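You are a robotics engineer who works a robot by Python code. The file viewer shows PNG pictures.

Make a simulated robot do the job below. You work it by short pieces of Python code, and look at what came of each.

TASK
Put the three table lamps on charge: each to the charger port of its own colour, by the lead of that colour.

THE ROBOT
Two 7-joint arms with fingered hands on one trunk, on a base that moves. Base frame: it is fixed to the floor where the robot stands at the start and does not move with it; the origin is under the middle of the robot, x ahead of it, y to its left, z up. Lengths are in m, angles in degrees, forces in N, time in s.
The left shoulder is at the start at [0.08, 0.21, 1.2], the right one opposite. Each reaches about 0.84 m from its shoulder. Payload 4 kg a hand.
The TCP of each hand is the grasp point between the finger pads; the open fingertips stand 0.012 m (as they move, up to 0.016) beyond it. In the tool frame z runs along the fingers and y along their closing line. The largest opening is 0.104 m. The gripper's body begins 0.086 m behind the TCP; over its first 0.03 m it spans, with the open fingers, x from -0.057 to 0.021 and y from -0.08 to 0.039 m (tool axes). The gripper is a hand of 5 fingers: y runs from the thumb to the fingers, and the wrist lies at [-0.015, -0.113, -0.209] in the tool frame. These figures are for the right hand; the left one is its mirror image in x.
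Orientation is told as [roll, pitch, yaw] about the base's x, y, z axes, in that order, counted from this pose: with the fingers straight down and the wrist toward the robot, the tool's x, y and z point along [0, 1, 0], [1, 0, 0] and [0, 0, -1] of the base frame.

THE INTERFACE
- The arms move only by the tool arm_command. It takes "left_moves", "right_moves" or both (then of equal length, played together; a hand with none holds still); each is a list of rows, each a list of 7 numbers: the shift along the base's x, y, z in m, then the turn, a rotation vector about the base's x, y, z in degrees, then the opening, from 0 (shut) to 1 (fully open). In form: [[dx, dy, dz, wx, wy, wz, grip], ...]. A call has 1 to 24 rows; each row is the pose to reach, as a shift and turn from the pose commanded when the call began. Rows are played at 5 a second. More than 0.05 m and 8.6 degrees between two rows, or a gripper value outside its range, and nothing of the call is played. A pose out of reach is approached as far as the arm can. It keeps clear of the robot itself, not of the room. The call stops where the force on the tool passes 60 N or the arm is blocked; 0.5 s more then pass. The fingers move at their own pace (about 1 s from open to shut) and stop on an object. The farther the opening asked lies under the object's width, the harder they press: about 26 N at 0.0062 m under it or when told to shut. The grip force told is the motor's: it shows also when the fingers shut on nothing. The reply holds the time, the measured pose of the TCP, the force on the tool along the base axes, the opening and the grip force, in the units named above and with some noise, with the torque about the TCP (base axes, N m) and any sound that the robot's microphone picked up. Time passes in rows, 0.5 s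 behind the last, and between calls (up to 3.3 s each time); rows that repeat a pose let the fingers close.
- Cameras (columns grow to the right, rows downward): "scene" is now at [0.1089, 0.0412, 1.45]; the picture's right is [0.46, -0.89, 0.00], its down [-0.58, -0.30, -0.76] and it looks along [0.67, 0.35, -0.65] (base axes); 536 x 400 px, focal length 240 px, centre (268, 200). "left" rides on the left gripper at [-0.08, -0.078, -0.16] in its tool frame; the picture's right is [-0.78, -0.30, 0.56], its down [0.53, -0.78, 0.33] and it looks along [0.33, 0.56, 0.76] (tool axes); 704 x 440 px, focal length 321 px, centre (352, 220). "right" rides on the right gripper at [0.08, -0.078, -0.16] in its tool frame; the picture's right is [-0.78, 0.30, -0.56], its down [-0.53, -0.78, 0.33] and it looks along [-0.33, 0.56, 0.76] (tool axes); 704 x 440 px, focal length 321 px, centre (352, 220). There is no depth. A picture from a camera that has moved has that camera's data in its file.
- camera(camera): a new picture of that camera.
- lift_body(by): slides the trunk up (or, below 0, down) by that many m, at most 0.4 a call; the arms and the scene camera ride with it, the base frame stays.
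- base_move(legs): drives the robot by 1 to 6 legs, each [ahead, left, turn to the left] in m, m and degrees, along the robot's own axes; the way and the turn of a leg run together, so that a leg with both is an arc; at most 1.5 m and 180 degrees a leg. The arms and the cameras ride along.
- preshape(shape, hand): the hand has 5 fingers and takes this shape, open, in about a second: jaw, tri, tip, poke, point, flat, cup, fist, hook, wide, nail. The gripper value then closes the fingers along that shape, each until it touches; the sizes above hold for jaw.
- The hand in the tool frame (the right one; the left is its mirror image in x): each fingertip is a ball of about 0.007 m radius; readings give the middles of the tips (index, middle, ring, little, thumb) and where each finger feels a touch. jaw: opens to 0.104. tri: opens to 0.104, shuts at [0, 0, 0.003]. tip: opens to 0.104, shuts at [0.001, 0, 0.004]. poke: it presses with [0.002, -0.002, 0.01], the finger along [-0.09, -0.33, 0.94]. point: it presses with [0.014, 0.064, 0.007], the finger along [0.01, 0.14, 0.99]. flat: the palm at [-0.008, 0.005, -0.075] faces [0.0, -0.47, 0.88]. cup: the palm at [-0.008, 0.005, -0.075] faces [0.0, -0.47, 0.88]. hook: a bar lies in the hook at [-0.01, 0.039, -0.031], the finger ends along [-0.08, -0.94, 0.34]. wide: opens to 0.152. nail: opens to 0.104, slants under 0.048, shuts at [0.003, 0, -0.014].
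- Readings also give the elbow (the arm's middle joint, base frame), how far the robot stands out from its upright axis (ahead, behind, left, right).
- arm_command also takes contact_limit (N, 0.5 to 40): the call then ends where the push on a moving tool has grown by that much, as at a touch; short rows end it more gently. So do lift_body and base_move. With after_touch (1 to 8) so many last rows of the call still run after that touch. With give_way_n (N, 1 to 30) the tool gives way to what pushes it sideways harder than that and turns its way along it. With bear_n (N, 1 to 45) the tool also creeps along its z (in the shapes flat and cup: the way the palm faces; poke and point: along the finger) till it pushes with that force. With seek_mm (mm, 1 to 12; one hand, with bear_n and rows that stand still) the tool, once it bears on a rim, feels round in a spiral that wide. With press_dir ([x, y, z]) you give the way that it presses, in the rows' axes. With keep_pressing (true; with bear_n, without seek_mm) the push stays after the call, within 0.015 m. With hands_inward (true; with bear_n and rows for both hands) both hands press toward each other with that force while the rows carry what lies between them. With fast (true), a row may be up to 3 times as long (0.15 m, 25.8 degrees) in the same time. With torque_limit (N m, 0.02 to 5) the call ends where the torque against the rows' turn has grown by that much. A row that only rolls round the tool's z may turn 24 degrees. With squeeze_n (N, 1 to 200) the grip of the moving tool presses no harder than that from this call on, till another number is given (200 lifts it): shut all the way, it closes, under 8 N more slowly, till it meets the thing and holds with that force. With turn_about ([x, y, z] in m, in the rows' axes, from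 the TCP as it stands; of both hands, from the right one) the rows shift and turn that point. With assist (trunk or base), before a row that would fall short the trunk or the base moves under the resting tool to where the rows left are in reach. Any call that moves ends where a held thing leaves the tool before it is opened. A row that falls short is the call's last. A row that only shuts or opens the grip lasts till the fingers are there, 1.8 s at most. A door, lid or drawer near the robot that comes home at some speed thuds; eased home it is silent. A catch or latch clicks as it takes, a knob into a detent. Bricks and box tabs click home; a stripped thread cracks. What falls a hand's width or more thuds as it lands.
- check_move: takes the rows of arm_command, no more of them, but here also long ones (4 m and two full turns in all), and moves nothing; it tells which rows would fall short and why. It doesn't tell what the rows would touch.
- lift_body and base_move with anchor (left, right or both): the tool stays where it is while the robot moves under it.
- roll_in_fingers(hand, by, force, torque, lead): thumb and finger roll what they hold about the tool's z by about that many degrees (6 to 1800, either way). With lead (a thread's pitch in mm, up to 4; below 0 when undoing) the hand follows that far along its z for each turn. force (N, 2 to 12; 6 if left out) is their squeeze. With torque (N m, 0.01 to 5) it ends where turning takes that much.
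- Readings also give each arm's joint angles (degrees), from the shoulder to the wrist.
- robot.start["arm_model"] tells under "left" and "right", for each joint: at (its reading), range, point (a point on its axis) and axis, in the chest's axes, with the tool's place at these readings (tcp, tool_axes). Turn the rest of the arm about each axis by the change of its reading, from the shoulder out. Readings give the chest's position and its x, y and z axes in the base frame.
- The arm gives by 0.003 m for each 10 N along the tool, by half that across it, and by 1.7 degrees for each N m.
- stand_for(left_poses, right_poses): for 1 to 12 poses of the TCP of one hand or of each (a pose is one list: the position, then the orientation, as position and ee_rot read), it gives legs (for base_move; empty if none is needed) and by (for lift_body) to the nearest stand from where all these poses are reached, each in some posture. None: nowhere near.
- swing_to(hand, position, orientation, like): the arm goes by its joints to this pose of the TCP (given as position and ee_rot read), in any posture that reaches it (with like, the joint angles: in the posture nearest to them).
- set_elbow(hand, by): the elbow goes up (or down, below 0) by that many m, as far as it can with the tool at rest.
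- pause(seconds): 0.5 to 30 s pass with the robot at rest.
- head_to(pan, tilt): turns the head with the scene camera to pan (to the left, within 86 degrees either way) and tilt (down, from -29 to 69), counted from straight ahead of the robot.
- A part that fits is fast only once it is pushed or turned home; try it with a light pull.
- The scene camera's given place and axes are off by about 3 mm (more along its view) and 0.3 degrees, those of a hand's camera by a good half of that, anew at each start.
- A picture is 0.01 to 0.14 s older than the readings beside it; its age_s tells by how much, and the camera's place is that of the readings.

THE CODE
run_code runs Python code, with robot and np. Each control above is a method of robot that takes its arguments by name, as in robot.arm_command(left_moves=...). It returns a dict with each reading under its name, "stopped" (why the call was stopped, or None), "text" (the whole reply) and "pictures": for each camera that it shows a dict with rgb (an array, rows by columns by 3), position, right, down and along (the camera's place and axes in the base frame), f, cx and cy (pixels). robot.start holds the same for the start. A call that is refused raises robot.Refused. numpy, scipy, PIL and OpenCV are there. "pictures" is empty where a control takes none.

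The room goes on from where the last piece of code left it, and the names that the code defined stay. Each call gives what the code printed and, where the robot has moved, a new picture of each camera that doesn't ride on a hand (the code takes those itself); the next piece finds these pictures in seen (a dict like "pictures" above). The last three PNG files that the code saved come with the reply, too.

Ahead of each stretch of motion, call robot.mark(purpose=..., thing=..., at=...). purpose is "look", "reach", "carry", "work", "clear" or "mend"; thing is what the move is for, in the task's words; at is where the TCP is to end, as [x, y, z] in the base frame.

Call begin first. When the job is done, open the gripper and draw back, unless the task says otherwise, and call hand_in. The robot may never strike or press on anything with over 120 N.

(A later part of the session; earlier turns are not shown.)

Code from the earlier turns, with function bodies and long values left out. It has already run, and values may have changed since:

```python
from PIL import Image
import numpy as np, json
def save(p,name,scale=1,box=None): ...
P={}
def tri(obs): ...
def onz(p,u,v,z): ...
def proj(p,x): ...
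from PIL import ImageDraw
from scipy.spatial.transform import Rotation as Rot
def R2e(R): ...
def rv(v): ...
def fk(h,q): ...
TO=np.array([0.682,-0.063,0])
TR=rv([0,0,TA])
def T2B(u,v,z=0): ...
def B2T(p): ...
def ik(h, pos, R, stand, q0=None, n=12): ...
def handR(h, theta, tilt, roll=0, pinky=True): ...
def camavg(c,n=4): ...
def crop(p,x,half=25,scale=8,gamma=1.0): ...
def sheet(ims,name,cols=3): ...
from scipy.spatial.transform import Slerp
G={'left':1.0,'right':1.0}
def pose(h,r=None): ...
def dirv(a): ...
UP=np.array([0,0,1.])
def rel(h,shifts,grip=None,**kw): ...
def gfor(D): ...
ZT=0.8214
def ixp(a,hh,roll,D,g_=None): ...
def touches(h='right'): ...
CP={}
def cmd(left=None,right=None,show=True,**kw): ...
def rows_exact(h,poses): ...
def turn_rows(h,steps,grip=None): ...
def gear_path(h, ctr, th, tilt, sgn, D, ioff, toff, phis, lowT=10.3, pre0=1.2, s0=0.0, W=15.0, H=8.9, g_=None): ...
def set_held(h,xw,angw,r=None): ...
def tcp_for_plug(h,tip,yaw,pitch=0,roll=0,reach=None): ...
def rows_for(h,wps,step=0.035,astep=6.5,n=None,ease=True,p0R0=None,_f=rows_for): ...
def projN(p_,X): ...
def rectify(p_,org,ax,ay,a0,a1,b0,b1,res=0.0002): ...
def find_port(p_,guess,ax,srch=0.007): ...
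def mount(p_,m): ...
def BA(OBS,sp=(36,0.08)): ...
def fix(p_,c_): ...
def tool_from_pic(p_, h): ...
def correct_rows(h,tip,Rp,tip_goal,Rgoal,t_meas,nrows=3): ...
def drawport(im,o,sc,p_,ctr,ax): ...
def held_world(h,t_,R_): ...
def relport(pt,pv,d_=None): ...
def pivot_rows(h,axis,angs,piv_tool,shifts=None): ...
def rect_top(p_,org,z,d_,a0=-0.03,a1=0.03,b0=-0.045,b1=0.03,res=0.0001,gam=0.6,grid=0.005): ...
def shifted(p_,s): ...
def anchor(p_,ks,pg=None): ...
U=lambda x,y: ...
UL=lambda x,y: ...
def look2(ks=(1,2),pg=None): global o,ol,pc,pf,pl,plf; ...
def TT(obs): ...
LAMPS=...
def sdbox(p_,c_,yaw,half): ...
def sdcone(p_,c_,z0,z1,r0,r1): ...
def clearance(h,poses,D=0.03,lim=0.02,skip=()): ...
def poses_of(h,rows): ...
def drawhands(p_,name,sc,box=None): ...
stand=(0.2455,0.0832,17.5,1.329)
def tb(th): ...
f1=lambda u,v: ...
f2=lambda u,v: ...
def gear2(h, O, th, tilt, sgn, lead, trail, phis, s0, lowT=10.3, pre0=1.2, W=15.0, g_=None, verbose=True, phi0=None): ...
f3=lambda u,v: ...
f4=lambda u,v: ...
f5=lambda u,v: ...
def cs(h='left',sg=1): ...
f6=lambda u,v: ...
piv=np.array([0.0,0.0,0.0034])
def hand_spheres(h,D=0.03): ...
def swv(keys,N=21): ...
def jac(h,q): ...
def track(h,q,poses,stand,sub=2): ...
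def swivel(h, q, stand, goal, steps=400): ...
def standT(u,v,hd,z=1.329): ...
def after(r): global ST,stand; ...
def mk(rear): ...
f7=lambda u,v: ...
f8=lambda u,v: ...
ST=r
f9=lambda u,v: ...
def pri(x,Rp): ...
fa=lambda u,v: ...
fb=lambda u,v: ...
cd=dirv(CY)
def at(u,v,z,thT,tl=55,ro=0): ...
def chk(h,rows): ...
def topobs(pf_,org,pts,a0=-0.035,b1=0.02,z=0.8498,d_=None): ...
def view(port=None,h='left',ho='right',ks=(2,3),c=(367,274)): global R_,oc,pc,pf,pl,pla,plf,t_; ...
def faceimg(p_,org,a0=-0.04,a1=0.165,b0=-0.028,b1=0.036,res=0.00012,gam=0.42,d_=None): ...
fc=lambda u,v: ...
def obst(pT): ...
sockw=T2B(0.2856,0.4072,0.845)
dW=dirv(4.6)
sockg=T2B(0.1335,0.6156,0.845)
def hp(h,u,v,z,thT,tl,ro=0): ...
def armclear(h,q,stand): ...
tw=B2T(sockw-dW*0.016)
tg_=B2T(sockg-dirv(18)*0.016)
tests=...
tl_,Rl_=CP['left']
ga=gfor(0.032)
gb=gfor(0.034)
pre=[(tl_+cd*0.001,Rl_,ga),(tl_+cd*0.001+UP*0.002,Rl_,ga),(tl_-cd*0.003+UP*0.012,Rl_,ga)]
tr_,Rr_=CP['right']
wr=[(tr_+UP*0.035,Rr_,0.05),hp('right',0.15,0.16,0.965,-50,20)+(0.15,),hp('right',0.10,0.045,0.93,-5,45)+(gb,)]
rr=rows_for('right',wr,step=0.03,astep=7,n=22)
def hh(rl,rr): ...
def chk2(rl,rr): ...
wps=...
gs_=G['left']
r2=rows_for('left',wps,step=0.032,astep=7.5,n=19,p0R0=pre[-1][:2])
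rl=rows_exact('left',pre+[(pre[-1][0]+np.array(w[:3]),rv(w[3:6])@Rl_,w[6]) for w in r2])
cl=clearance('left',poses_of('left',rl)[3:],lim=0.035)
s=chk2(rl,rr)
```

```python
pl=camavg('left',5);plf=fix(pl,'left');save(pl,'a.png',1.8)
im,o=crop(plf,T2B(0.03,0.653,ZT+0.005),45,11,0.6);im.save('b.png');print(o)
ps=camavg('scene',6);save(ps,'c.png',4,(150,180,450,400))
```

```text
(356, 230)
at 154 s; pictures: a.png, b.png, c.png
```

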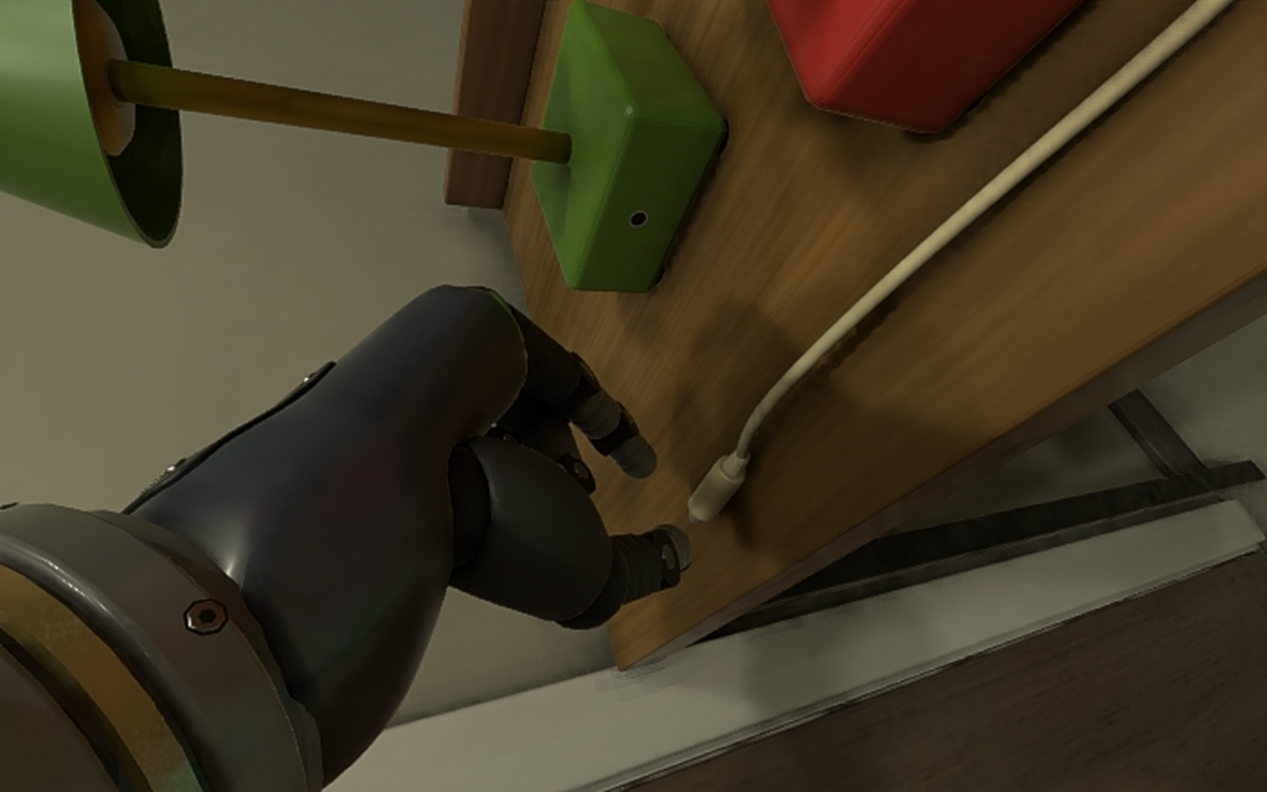

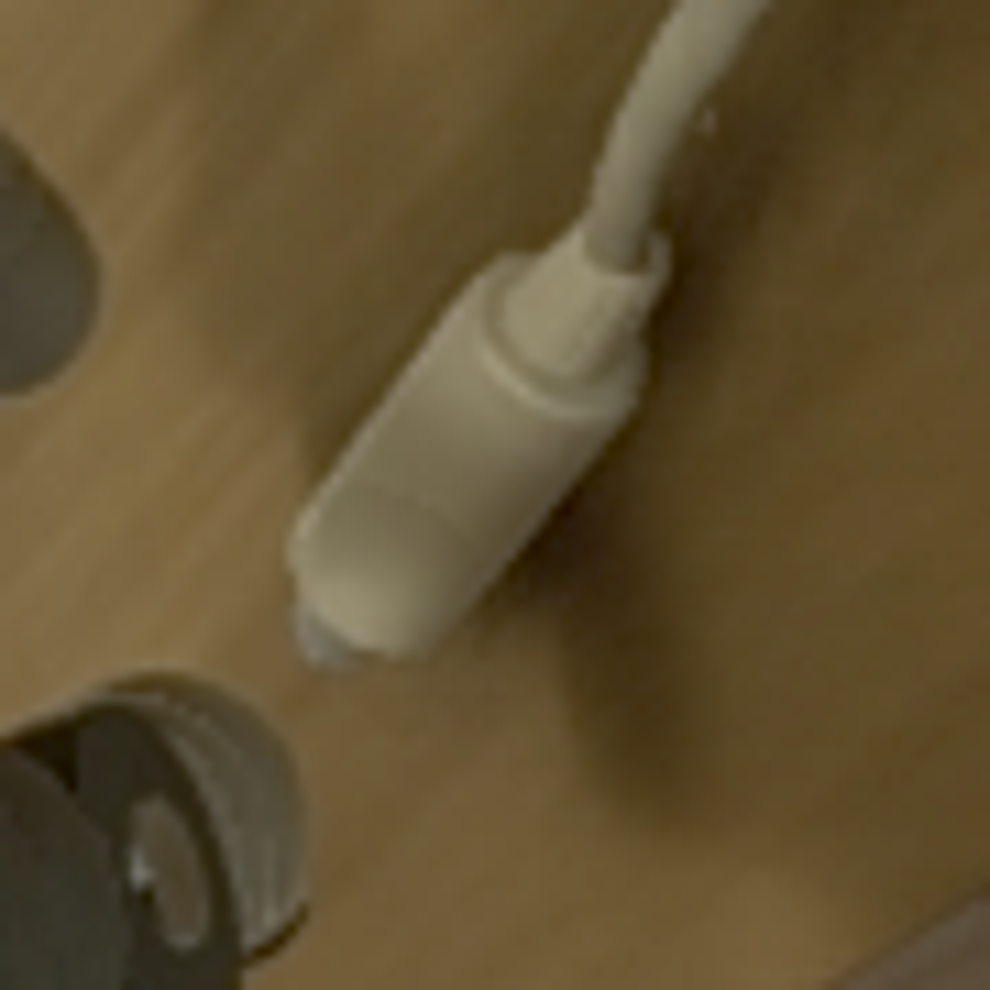

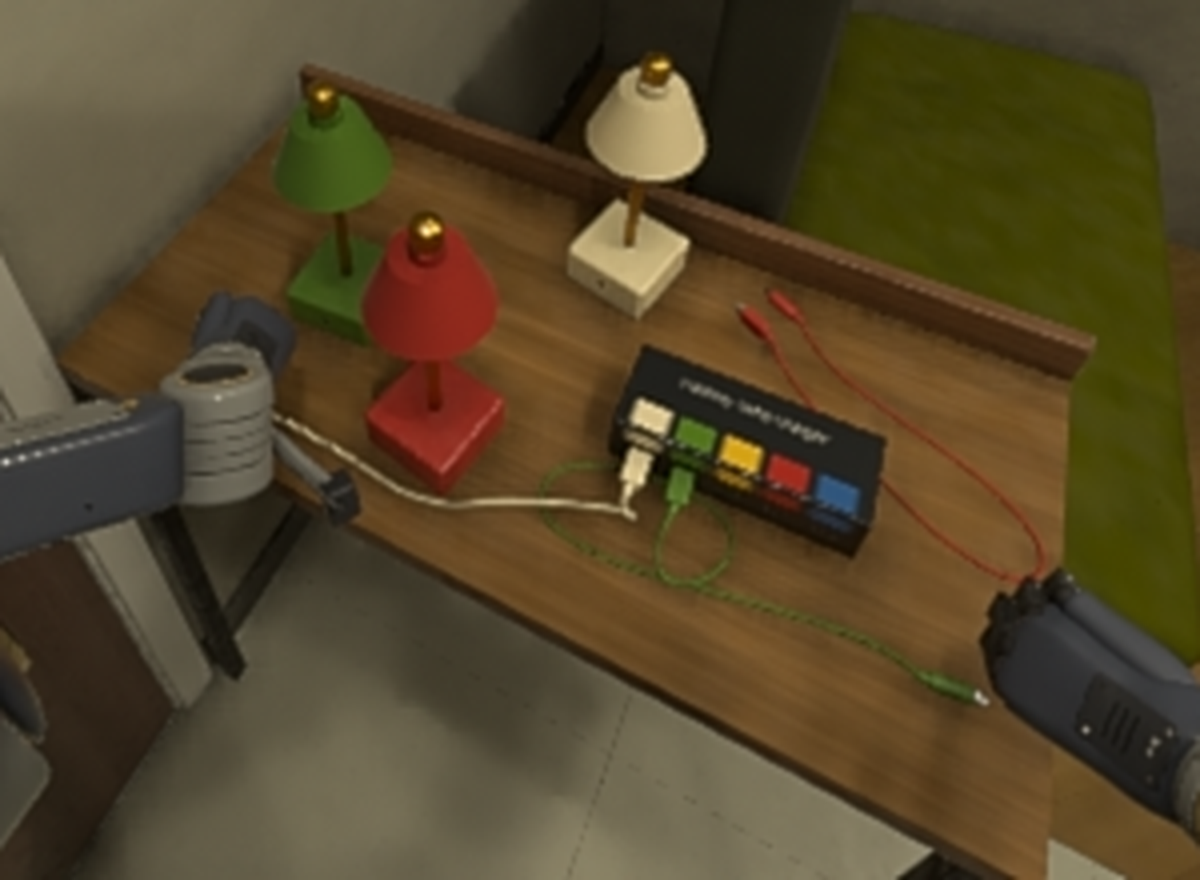

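```python
fd=lambda u,v:(356+u/11,230+v/11)
for zc in (ZT+0.004,ZT+0.0055):
    pts={k:onz(plf,*fd(*uv),zc) for k,uv in dict(rear=(563,337),front=(368,583),boot=(622,255),pin=(328,640)).items()}
    print({k:B2T(v_).tolist() for k,v_ in pts.items()},np.linalg.norm(pts['rear']-pts['front']),np.linalg.norm(pts['pin']-pts['front']),np.linalg.norm(pts['rear']-pts['boot']))
    dist=(pts['rear']-plf['position'])@plf['along'];print('dia',np.hypot(640-490,400-272)/11/321*dist*0.93,np.hypot(568-425,497-365)/11/321*((pts['rear']/2+pts['front']/2-plf['position'])@plf['along']))
pts={k:onz(plf,*fd(*uv),ZT+0.0045) for k,uv in dict(rear=(563,337),front=(368,583),boot=(622,255),pin=(328,640)).items()}
dv=pts['front']-pts['boot'];th=np.degrees(np.arctan2(dv[1],dv[0]));print(th-17.5)
```

```text
{'rear': [0.035, 0.6416, 0.8254], 'front': [0.0322, 0.6704, 0.8254], 'boot': [0.0361, 0.6337, 0.8254], 'pin': [0.0312, 0.6772, 0.8254]} 0.028939937802282798 0.006887670143089012 0.007962411694957768
dia 0.010761919965158165 0.011981282539630773
{'rear': [0.0342, 0.6396, 0.8269], 'front': [0.0313, 0.668, 0.8269], 'boot': [0.0353, 0.6317, 0.8269], 'pin': [0.0303, 0.6748, 0.8269]} 0.02853296339324045 0.006887670143089012 0.00796241169495772
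dia 0.010630693799398707 0.011833127797997717
96.20959890032998
at 154 s; pictures: none, as the robot has not moved
```

```python
p_,R_=hp('left',0.0333,0.654,ZT+0.0075,96.2,35,0)
robot.mark(purpose='reach',thing="white lead's round plug",at=[float(x) for x in p_])
t0=CP['left'][0]
sq=[(t0+(p_-t0)*f+UP*z,R_,G['left']) for f,z in((0.35,0),(0.7,0.001),(1,0.004),(1,0.0015),(1,-0.0005),(1,-0.002))]
r=cmd(left=rows_exact('left',sq),contact_limit=2)
r=rel('left',[UP*0.0002],grip=0,squeeze_n=4)
```

```text
t 156.5 stopped: stopped in row 6 (left hand): the force on the tool changed by as much as was asked; the commanded pose now lies on the row's line, as far along as the tool got {}
  left [0.5186, 0.5694, 0.8326] [35.0, 0.6, 23.5] F [0.0, 0.2, -0.3] T [-0.01, -0.01, 0.03] w 0.0163 gf 0.2
     q [87.4, 51.0, -126.7, 87.4, -12.2, -56.1, 51.7] elbowT [-0.304  0.663  1.15 ] tips [-0.0001, 0.0155, 0.0035] [0.0003, -0.0186, 0.0036]
   >> left_touch: [[-0.0027, 0.0179, 0.0134], -, -, -, -]
   >> left joints allow a turn about the tool's z of: [50.0, -150.0]
   >> stopped in row 6 (left hand): the force on the tool changed by as much as was asked; the commanded pose now lies on the row's line, as far along as the tool got
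t 157.6 stopped: None {}
  left [0.5182, 0.5695, 0.8324] [35.0, 0.6, 23.5] F [-0.5, 0.1, 1.3] T [0.0, 0.0, -0.02] w 0.0039 gf 3.3
     q [87.6, 51.0, -126.9, 87.7, -12.2, -56.2, 51.7] elbowT [-0.303  0.666  1.15 ] tips [-0.0015, 0.0111, 0.0039] [0.0007, -0.0104, 0.0034]
   >> left_touch: [[-0.0007, 0.0075, 0.0056], -, -, -, [-0.0003, -0.0045, 0.0052]]
   >> left joints allow a turn about the tool's z of: [50.0, -150.0]
at 158 s; pictures: scene
```

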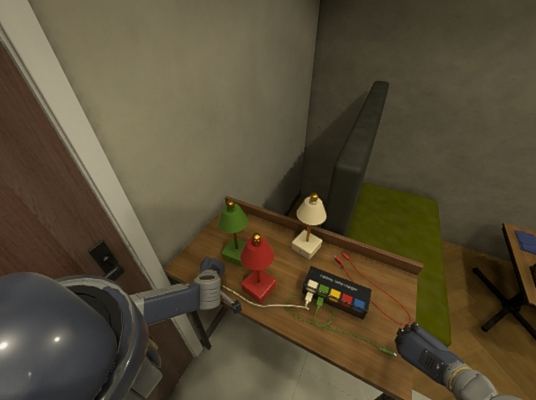

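```python
O=T2B(0.0333,0.655,ZT);plf=cs('left')
im,o=crop(plf,O+UP*0.005,40,12,0.55);im.save('b.png');print(o)
```

```text
index -11.7 5.3 -3.7
thumb 9.7 7.2 -2.1
 touch 0 -8.1 4.4 -2.0
 touch 4 3.9 5.1 -1.9
(322, 241)
at 158 s; pictures: b.png
```

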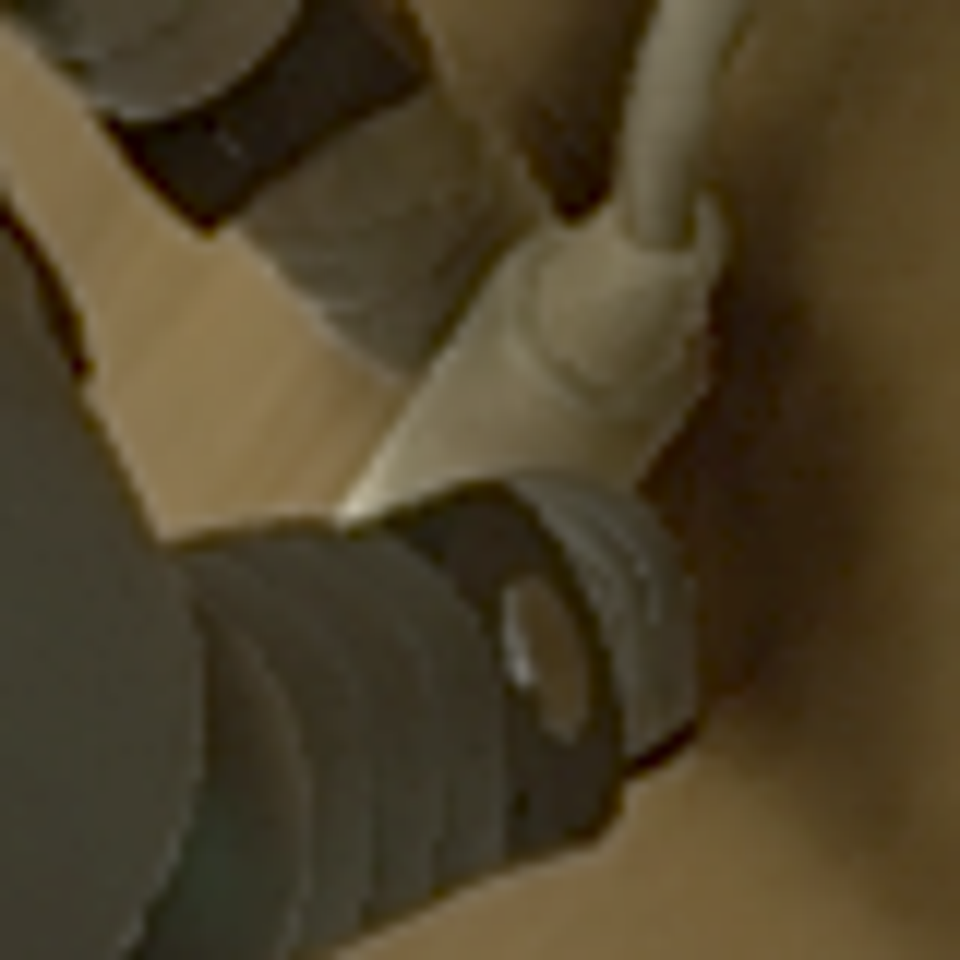

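```python
def tmap(p_,u0=-0.03,u1=0.42,v0=-0.02,v1=0.83,z=ZT+0.002,res=0.0006,gam=0.8):
    im=Image.fromarray((255*(rectify(p_,T2B(0,0,z),-dirv(107.5),dirv(17.5),-v1,-v0,u0,u1,res)/255.)**gam).astype('u1'));dr=ImageDraw.Draw(im,'RGBA')
    for v in np.arange(np.ceil(v0/0.05),v1/0.05)*0.05: dr.line([((v1-v)/res,0),((v1-v)/res,im.height)],fill=(0,255,255,50));dr.text(((v1-v)/res+2,2),'%.2f'%v,fill=(255,255,0,255))
    for u in np.arange(np.ceil(u0/0.05),u1/0.05)*0.05: dr.line([(0,(u1-u)/res),(im.width,(u1-u)/res)],fill=(0,255,255,50));dr.text((2,(u1-u)/res),'%.2f'%u,fill=(255,255,0,255))
    return im
tmap(ps).save('a.png')
P0=B2T(CP['left'][0]+CP['left'][1]@piv)
wps=[hp('left',P0[0]-0.003,P0[1]-0.005,0.855,92,36)+(0,),hp('left',0.005,0.59,0.876,72,39,11)+(0,),hp('left',-0.010,0.50,0.88,42,43,24)+(0,),hp('left',0.005,0.40,0.885,18,43,22)+(0,),hp('left',0.045,0.27,0.89,4,38,8)+(0,),hp('left',0.085,0.185,0.862,0,35,0)+(0,),hp('left',0.092,0.175,P0[2]+0.005,0,35,0)+(0,)]
rows=rows_for('left',wps,step=0.032,astep=7.5,n=23)
print(clearance('left',poses_of('left',rows)[1:],lim=0.035),chk('left',rows),hh(rows,[[0]*7]*len(rows)))
```

```text
{'red shade': (0.029, 'MCP', 5), 'table': (0.016, 'iDIP', 21)} every row is in reach (np.float64(0.048), 21)
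at 158 s; pictures: scene, a.png
```

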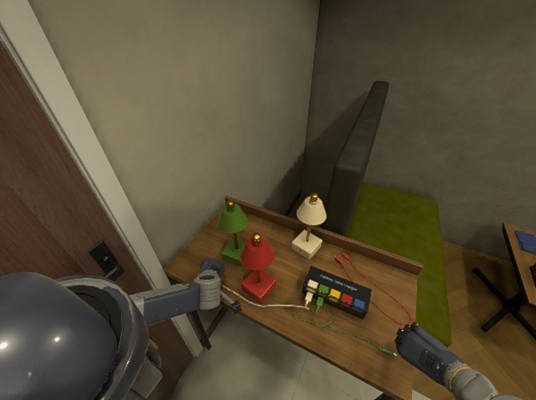

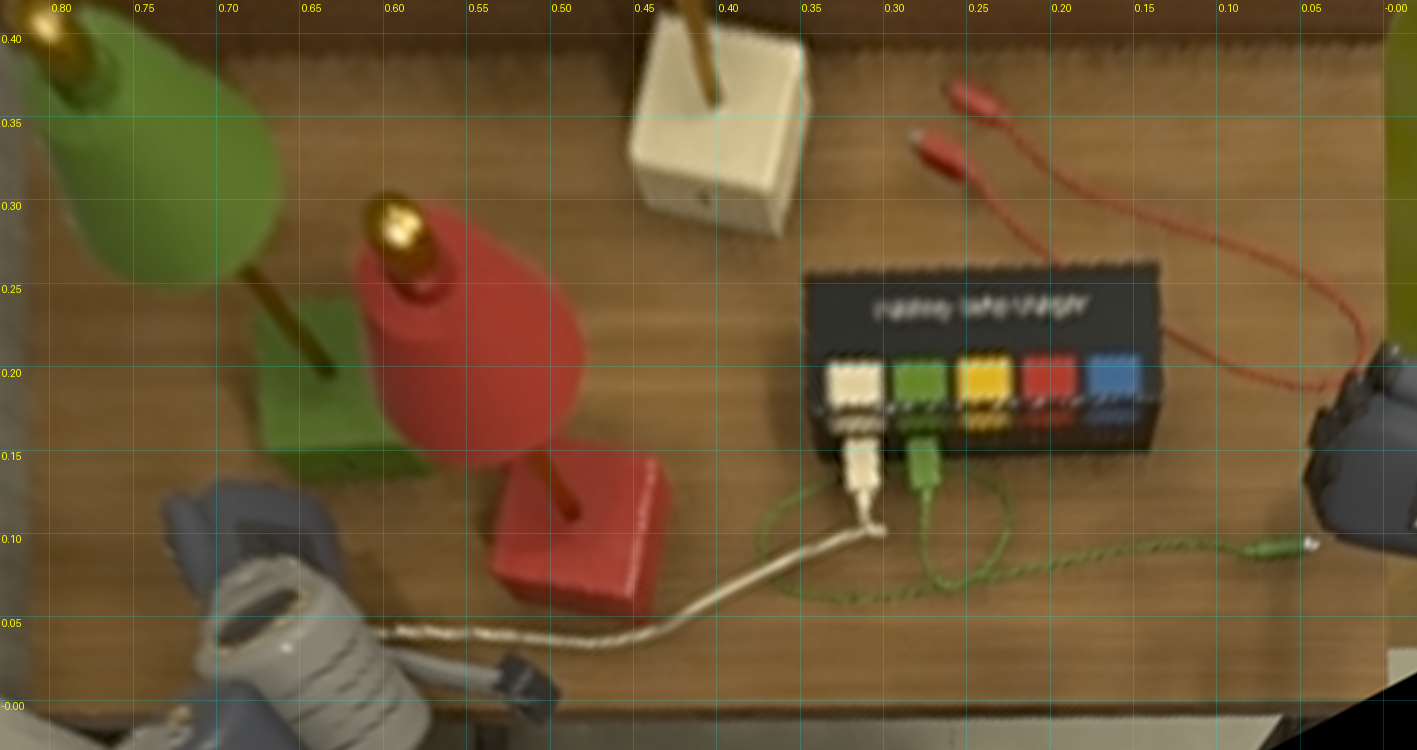

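```python
wps=[hp('left',P0[0]-0.003,P0[1]-0.005,0.855,92,36)+(0,),hp('left',0.005,0.59,0.876,72,39,11)+(0,),hp('left',-0.008,0.50,0.88,42,43,24)+(0,),hp('left',0.012,0.39,0.882,14,42,21)+(0,),hp('left',0.036,0.28,0.872,-10,37,8)+(0,),hp('left',0.045,0.208,0.85,-23,35,1)+(0,),hp('left',0.046,0.20,P0[2]+0.004,-25,35,0)+(0,)]
rows=rows_for('left',wps,step=0.032,astep=7.5,n=23)
s=chk('left',rows);print(clearance('left',poses_of('left',rows)[1:],lim=0.035),s,hh(rows,[[0]*7]*len(rows)))
p_,R_=hp('right',0.046,0.20,0.83,-25,50);print(ik('right',p_,R_,stand,ST['right_joint angles'],1))
if s.startswith('every'):
    robot.mark(purpose='carry',thing="white lead's round plug (lay it down for the right hand)",at=[float(x) for x in wps[-1][0]])
    r=cmd(left=rows,squeeze_n=4)
```

```text
{'red shade': (0.028, 'MCP', 6), 'red base': (0.033, 'itip', 10), 'table': (0.015, 'iDIP', 21)} every row is in reach (np.float64(0.09), 21)
[(array([ 30., -21., -51.,  85., -37., -14., -41.]), array([-0.41,  0.04,  1.05]))]
t 163.4 stopped: None {}
  left [0.6618, 0.1426, 0.8361] [34.9, -0.5, -97.4] F [0.3, -0.5, -0.9] T [0.0, 0.01, 0.0] w 0.0027 gf 4.3
     q [29.5, 64.9, -133.4, 80.7, -0.2, 5.4, 11.2] elbowT [-0.065  0.571  1.213] tips [-0.0003, 0.011, 0.0048] [0.0004, -0.0103, 0.0024]
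   >> left_touch: [[-0.0024, 0.0064, 0.0059], -, -, -, [-0.0012, -0.005, 0.005]]
   >> left joints allow a turn about the tool's z of: [30.0, -60.0]
at 163 s; pictures: scene
```

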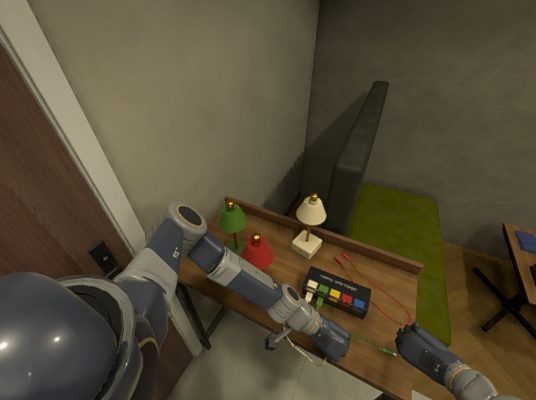

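```python
pl=camavg('left',4);plf=fix(pl,'left');save(pl,'a.png',1.6)
pc=camavg('right',4);save(pc,'b.png',1.6)
ps=camavg('scene',5);tmap(ps,v1=0.6).save('c.png')
```

```text
at 163 s; pictures: a.png, b.png, c.png
```

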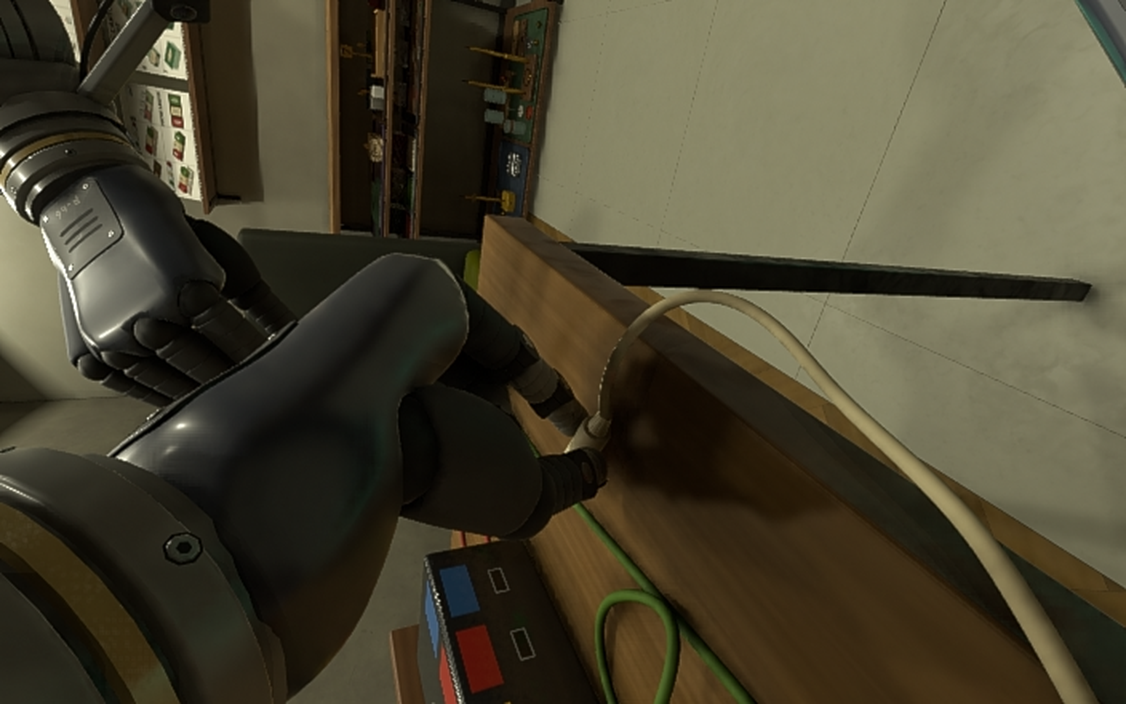

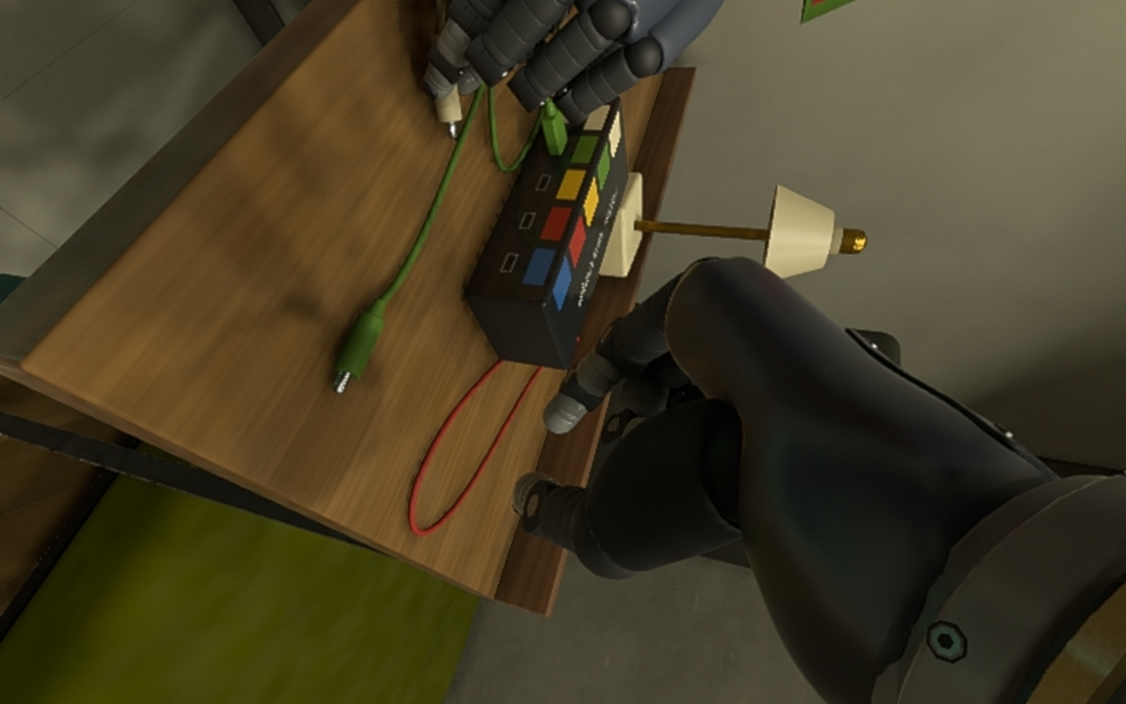

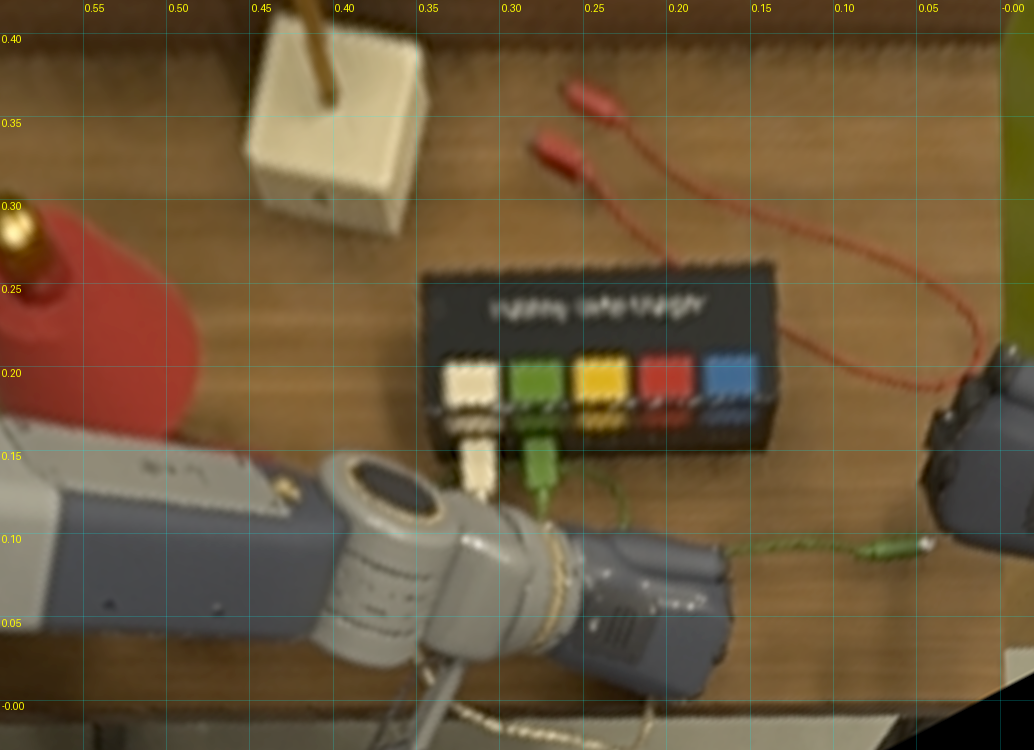

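```python
r=rel('left',[-UP*0.002,-UP*0.0035,-UP*0.005],contact_limit=1.5)
r=rel('left',[UP*0.0005,UP*0.001],grip=gfor(0.036))
```

```text
t 164.7 stopped: stopped in row 3 (left hand): the force on the tool changed by as much as was asked; the commanded pose now lies on the row's line, as far along as the tool got {}
  left [0.6627, 0.142, 0.8327] [34.9, -0.5, -97.4] F [-0.5, 0.2, -0.2] T [0.01, 0.05, -0.05] w 0.0028 gf 4.1
     q [29.4, 64.4, -133.3, 80.1, -0.3, 5.5, 11.1] elbowT [-0.061  0.568  1.213] tips [-0.0003, 0.011, 0.0048] [0.0014, -0.0102, 0.0031]
   >> left_touch: [[-0.0024, 0.0068, 0.0058], -, -, -, [-0.0015, -0.0046, 0.0048]]
   >> left joints allow a turn about the tool's z of: [30.0, -60.0]
   >> stopped in row 3 (left hand): the force on the tool changed by as much as was asked; the commanded pose now lies on the row's line, as far along as the tool got
t 166.3 stopped: None {}
  left [0.6629, 0.1419, 0.8335] [34.9, -0.5, -97.4] F [-0.5, -0.2, 0.7] T [0.01, -0.01, -0.01] w 0.0218 gf 0.1
     q [29.5, 64.6, -133.3, 80.2, -0.2, 5.5, 11.1] elbowT [-0.063  0.568  1.214] tips [-0.0008, 0.0183, 0.0036] [0.0001, -0.0177, 0.0034]
   >> left joints allow a turn about the tool's z of: [30.0, -60.0]
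at 166 s; pictures: scene
```

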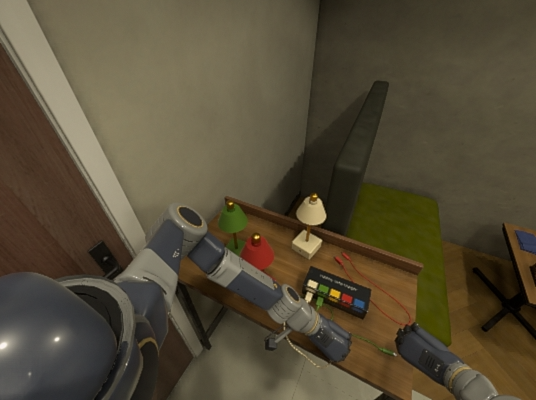

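```python
pl=camavg('left',4);plf=fix(pl,'left');pc=camavg('right',4);pf=fix(pc,'right');X=T2B(0.046,0.2,ZT+0.005)
i1,o1=crop(plf,X,45,10,0.55);i2,o2=crop(pf,X,45,10,0.6);print(o1,o2);sheet([i1,i2],'a.png')
```

```text
(322, 233) (231, 6)
at 166 s; pictures: a.png
```

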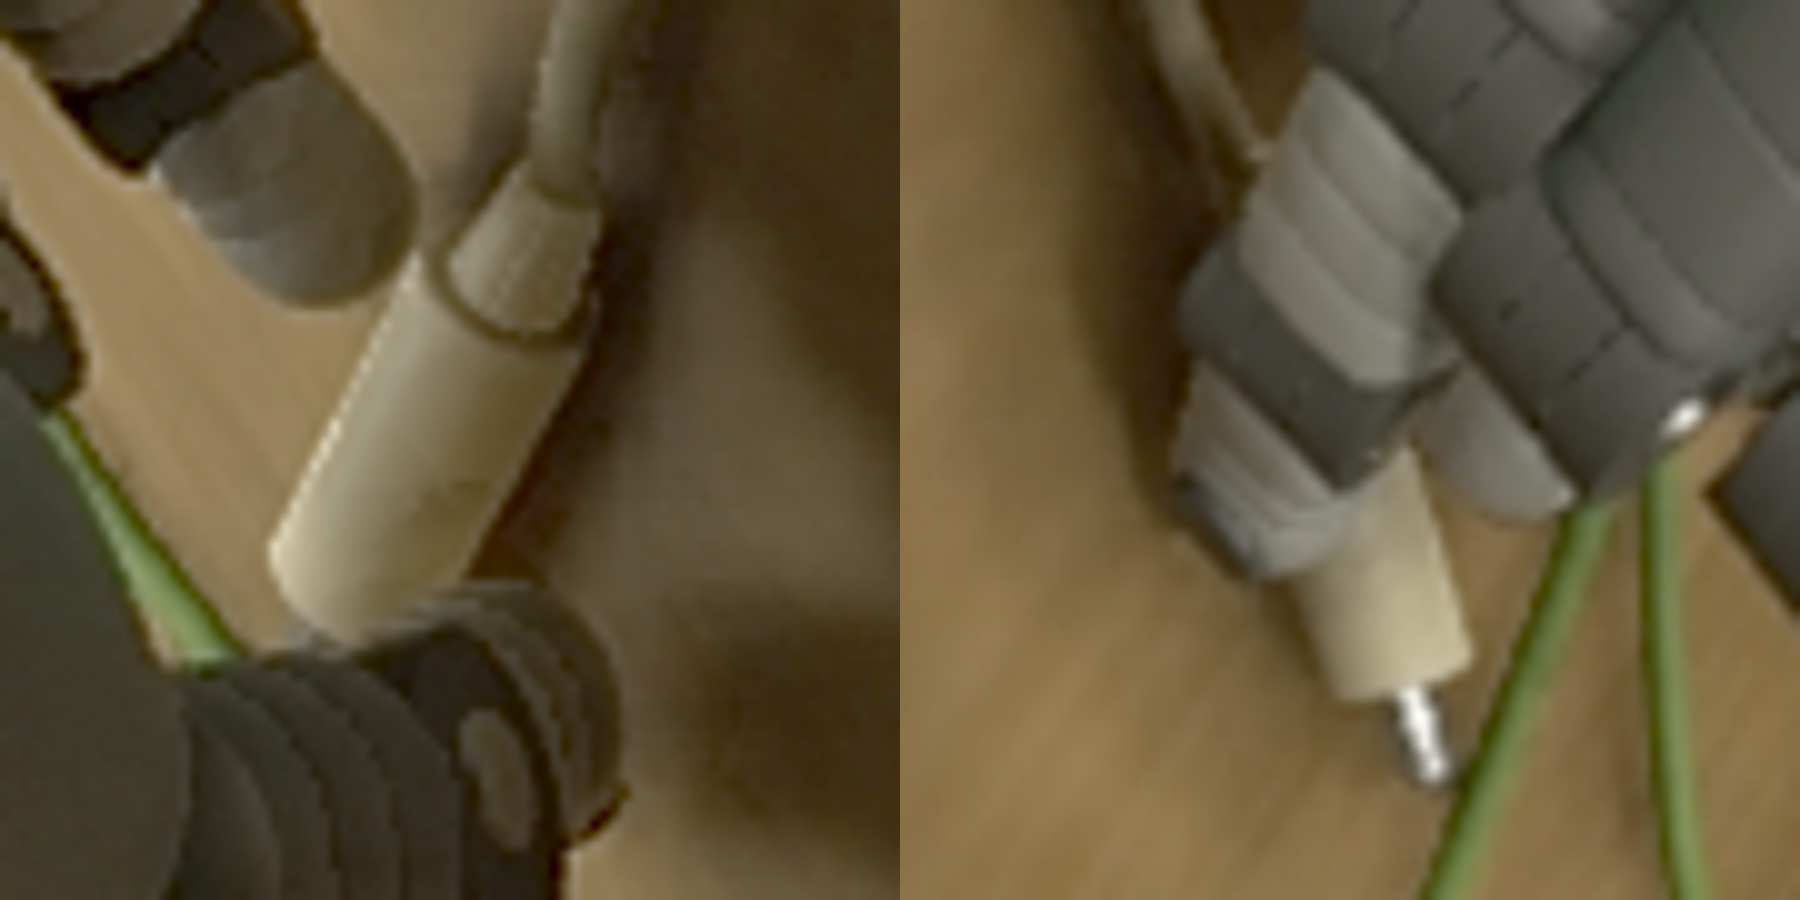

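```python
def drawbase(p_,xy,sc=1.3):
    im=Image.fromarray((255*(p_['rgb']/255.)**0.7).astype('u1')).resize((int(704*sc),int(440*sc)));dr=ImageDraw.Draw(im)
    for z,col in((0.0,(255,255,0)),(0.25,(0,255,255))):
        X=np.array([[xy[0]+0.27*np.cos(a),xy[1]+0.27*np.sin(a),z] for a in np.linspace(0,6.283,80)]);ok=(X-p_['position'])@p_['along']>0.05
        for u in projN(p_,X[ok])*sc: dr.ellipse([u[0]-2,u[1]-2,u[0]+2,u[1]+2],fill=col)
    return im
sheet([drawbase(pl,stand),drawbase(pc,stand),drawbase(P['left'],(0,0)),drawbase(P['right'],(0,0))],'a.png',2)
print(B2T(onz(pl,1088/1.6,291/1.6,0)))
print({k:v for k,v in robot.start.items() if k not in('pictures','text','arm_model') and ('stand' in k or 'base' in k)})
```

```text
[0.023  0.0293 0.    ]
{'stands out': [0.589, 0.27, 0.451, 0.299]}
at 166 s; pictures: a.png
```

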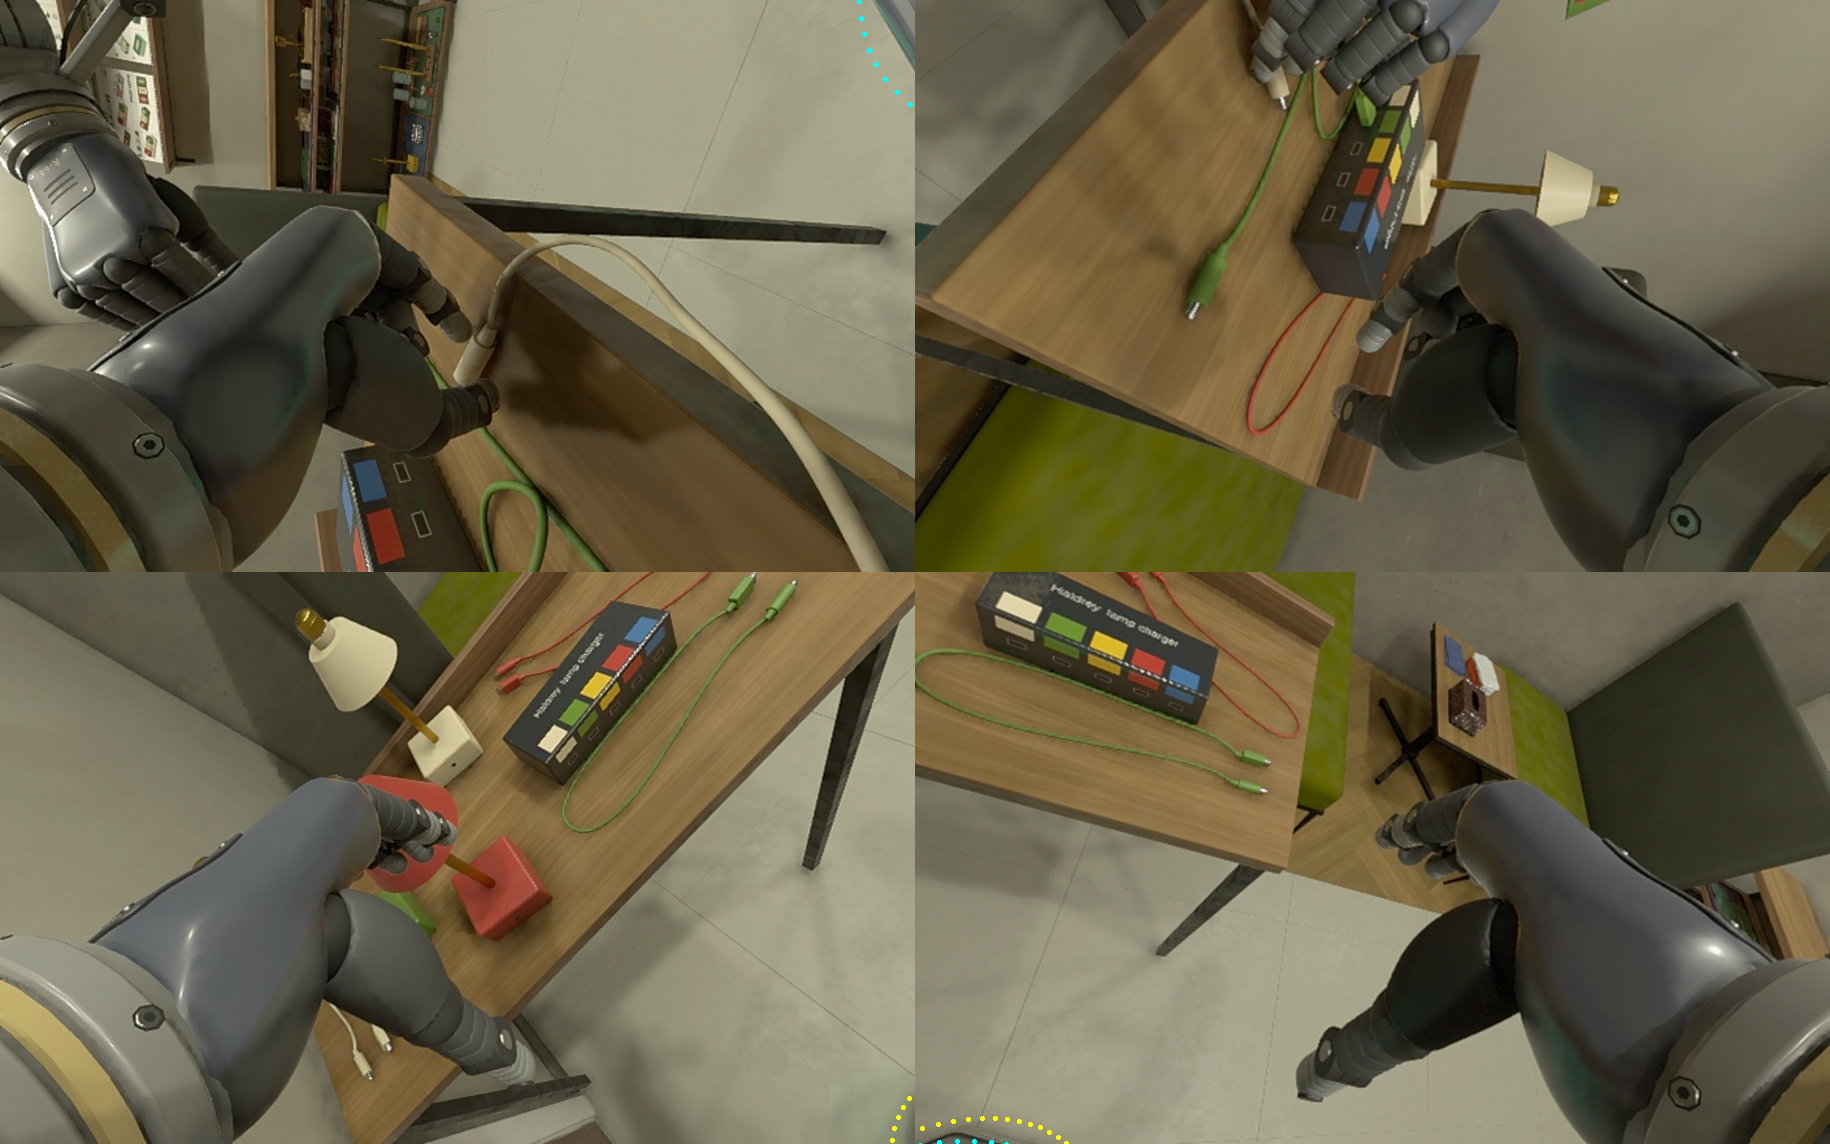

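```python
fl=lambda u,v:(322+u/10,233+v/10);fr=lambda u,v:(231+u/10,6+v/10)
Xf,res=tri([(plf,*fl(345,575)),(pf,*fr(505,675))]);print('front',B2T(Xf),res)
pin=onz(pf,*fr(533,778),ZT+0.0058);fr_=onz(pf,*fr(505,675),ZT+0.0058);print(B2T(fr_),B2T(pin),np.linalg.norm(pin-fr_))
a=onz(plf,*fl(565,180),ZT+0.0045);b=onz(plf,*fl(345,575),ZT+0.0045);th=np.degrees(np.arctan2(*(b-a)[1::-1]));print(B2T(a),B2T(b),th-17.5)
xc=(fr_+b)/2-dirv(th)*0.0143;print(B2T(xc))
# observer pose for the white lamp
def obs_pose(h,camT,target,yawT,pix=(560,330)):
    s=1 if h=='right' else -1;c=T2B(*camT);z=target-c;z/=np.linalg.norm(z)
    y=dirv(tb(yawT));y=y-z*(y@z);y/=np.linalg.norm(y);R_=np.stack([np.cross(y,z),y,z],1)
    return c-R_@np.array([0.08*s,-0.078,-0.16]),R_
po,Ro=obs_pose('left',(0.255,0.485,1.17),sockw,0);print(B2T(po),R2e(Ro),clearance('left',[(po,Ro)],lim=0.06))
S2=standT(-0.285,0.265,15)
def ride(p_,R_,s0,s1):
    Q=rv([0,0,s1[2]-s0[2]]);return np.array([s1[0],s1[1],0])+Q@(p_-np.array([s0[0],s0[1],0])),Q@R_
pw_,Rw_=ride(po+UP*0.145-dirv(17.5)*0.04,Ro,S2,stand);print(B2T(pw_))
tl_,Rl_=CP['left']
wl=[(tl_+UP*0.035,Rl_,G['left']),(T2B(0.10,0.24,1.0),Slerp([0,1],Rot.from_matrix([Rl_,Rw_]))(0.35).as_matrix(),0.15),(pw_,Rw_,0.1)]
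rl=rows_for('left',wl,step=0.035,astep=7.5,n=18)
cT=B2T(xc-dirv(th)*0.005)
ph,Rh=hp('right',cT[0],cT[1],ZT+0.03,th-17.5,54,0)
rr=rows_for('right',[(ph+UP*0.02-dirv(107.5)*0.03,Rh,gb),(ph,Rh,gb)],step=0.03,astep=7,n=12);rr=[[0,0,0,0,0,0,gb]]*6+rr
print(clearance('left',poses_of('left',rl)[1:],lim=0.035),clearance('right',poses_of('right',rr),lim=0.03),hh(rl,rr),chk2(rl,rr))
tr=track('left',ST['left_joint angles'],poses_of('left',rl),stand)
for x_ in tr[2::3]: print('   ',x_,armclear('left',x_[0],stand))
```

```text
front [0.0604 0.1934 0.828 ] [0.0005, 0.0005]
[0.0618 0.1951 0.8272] [0.0702 0.1935 0.8272] 0.008558621384311797
[0.0234 0.2049 0.8259] [0.0626 0.1905 0.8259] -20.108794746749446
[0.0488 0.1977 0.8266]
[0.3473 0.5274 1.0033] [-13.51664732  -5.08766153  18.72121148] {'green shade': (0.056, 'wrist', 0)}
[0.2664 0.3123 1.1483]
{} {'table': (0.028, 'iDIP', 17)} (np.float64(0.08), 2) every row is in reach
left 
    (array([  32.,   75., -132.,   92.,    6.,    0.,   18.]), array([-0.057,  0.587,  1.264]), 0.0) {}
    (array([  36.,   86., -127.,   99.,   19.,   -3.,   31.]), array([-0.066,  0.61 ,  1.321]), 0.0) {}
    (array([  38.,   97., -124.,  101.,   34.,   -5.,   44.]), array([-0.073,  0.613,  1.377]), 0.0) {}
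    (array([  33.,  111., -128.,   97.,   52.,   -3.,   58.]), array([-0.076,  0.584,  1.448]), 0.0) {}
    (array([  16.,  124., -147.,   87.,   57.,   10.,   94.]), array([-0.07 ,  0.493,  1.512]), 0.0671) {}
    (array([  11.,  124., -147.,   78.,   26.,   17.,  145.]), array([-0.065,  0.474,  1.512]), 0.1329) {}
at 166 s; pictures: scene
```

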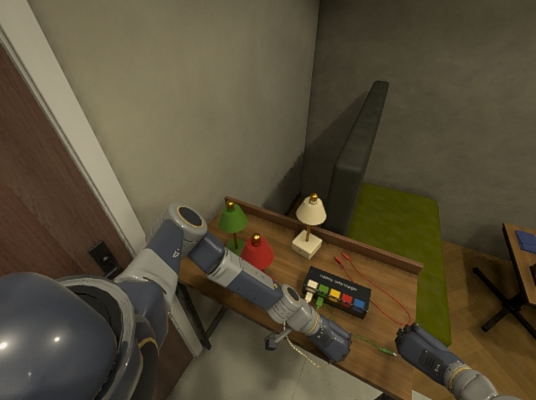

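```python
robot.mark(purpose='reach',thing="white lead's round plug (right hand)",at=[float(x) for x in ph])
r=cmd(left=rl,right=rr)
```

```text
t 171.0 stopped: None {}
  left [0.8432, 0.3147, 1.1482] [-13.4, -4.7, 3.8] F [0.0, -0.4, 0.0] T [-0.01, -0.02, -0.01] w 0.01 gf 0.0
     q [33.9, 104.0, -106.3, 75.4, 98.3, -35.4, 33.5] elbowT [-0.066  0.595  1.404] tips [-0.0003, 0.012, 0.0044] [0.0006, -0.0144, 0.0033]
  right [0.6588, 0.14, 0.8443] [-54.3, -0.1, 87.2] F [-0.1, 0.2, 0.8] T [0.07, -0.01, 0.04] w 0.018 gf 0.1
     q [27.1, -24.9, -44.5, 87.8, -7.0, -8.1, -78.4] elbowT [-0.425  0.052  1.065] tips [0.0007, 0.0167, 0.0034] [0.0001, -0.0168, 0.0027]
   >> left joints allow a turn about the tool's z of: [80.0, 0.0]
   >> right joints allow a turn about the tool's z of: [20.0, -220.0]
at 171 s; pictures: scene
```

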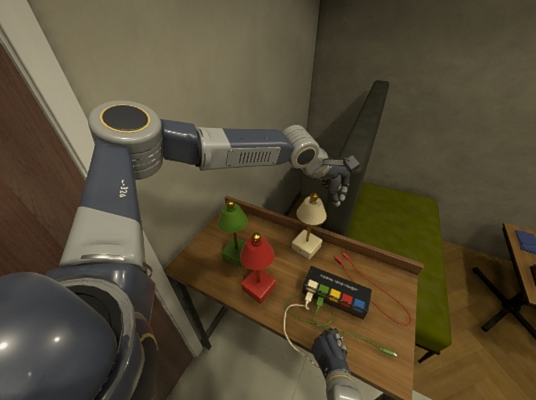

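```python
pc=camavg('right',4);pf=fix(pc,'right');pl=camavg('left',4);plf=fix(pl,'left')
def drawbar(im,o,sc,p_,xc,dv,col=(255,0,255)):
    dr=ImageDraw.Draw(im);dv=dv/np.linalg.norm(dv);e1=np.cross(dv,UP);e1/=np.linalg.norm(e1);e2=np.cross(dv,e1)
    for s,rad in((-0.0223,0.0027),(-0.0143,0.0059),(0.0143,0.0059),(0.0143,0.0024),(0.0223,0.0024)):
        dr.line([tuple((proj(p_,xc+dv*s+rad*(np.cos(a)*e1+np.sin(a)*e2))-np.array(o))*sc) for a in np.linspace(0,6.283,30)],fill=col)
    return im
i1,o1=crop(pf,xc,40,11,0.55);i2,o2=crop(plf,xc,22,20,0.6);print(o1,o2)
sheet([drawbar(i1,o1,11,pf,xc+UP*0.0005,dirv(th)),drawbar(i2,o2,20,plf,xc,dirv(th))],'a.png');save(pl,'b.png',1.6)
```

```text
(280, 239) (671, 478)
at 171 s; pictures: a.png, b.png
```

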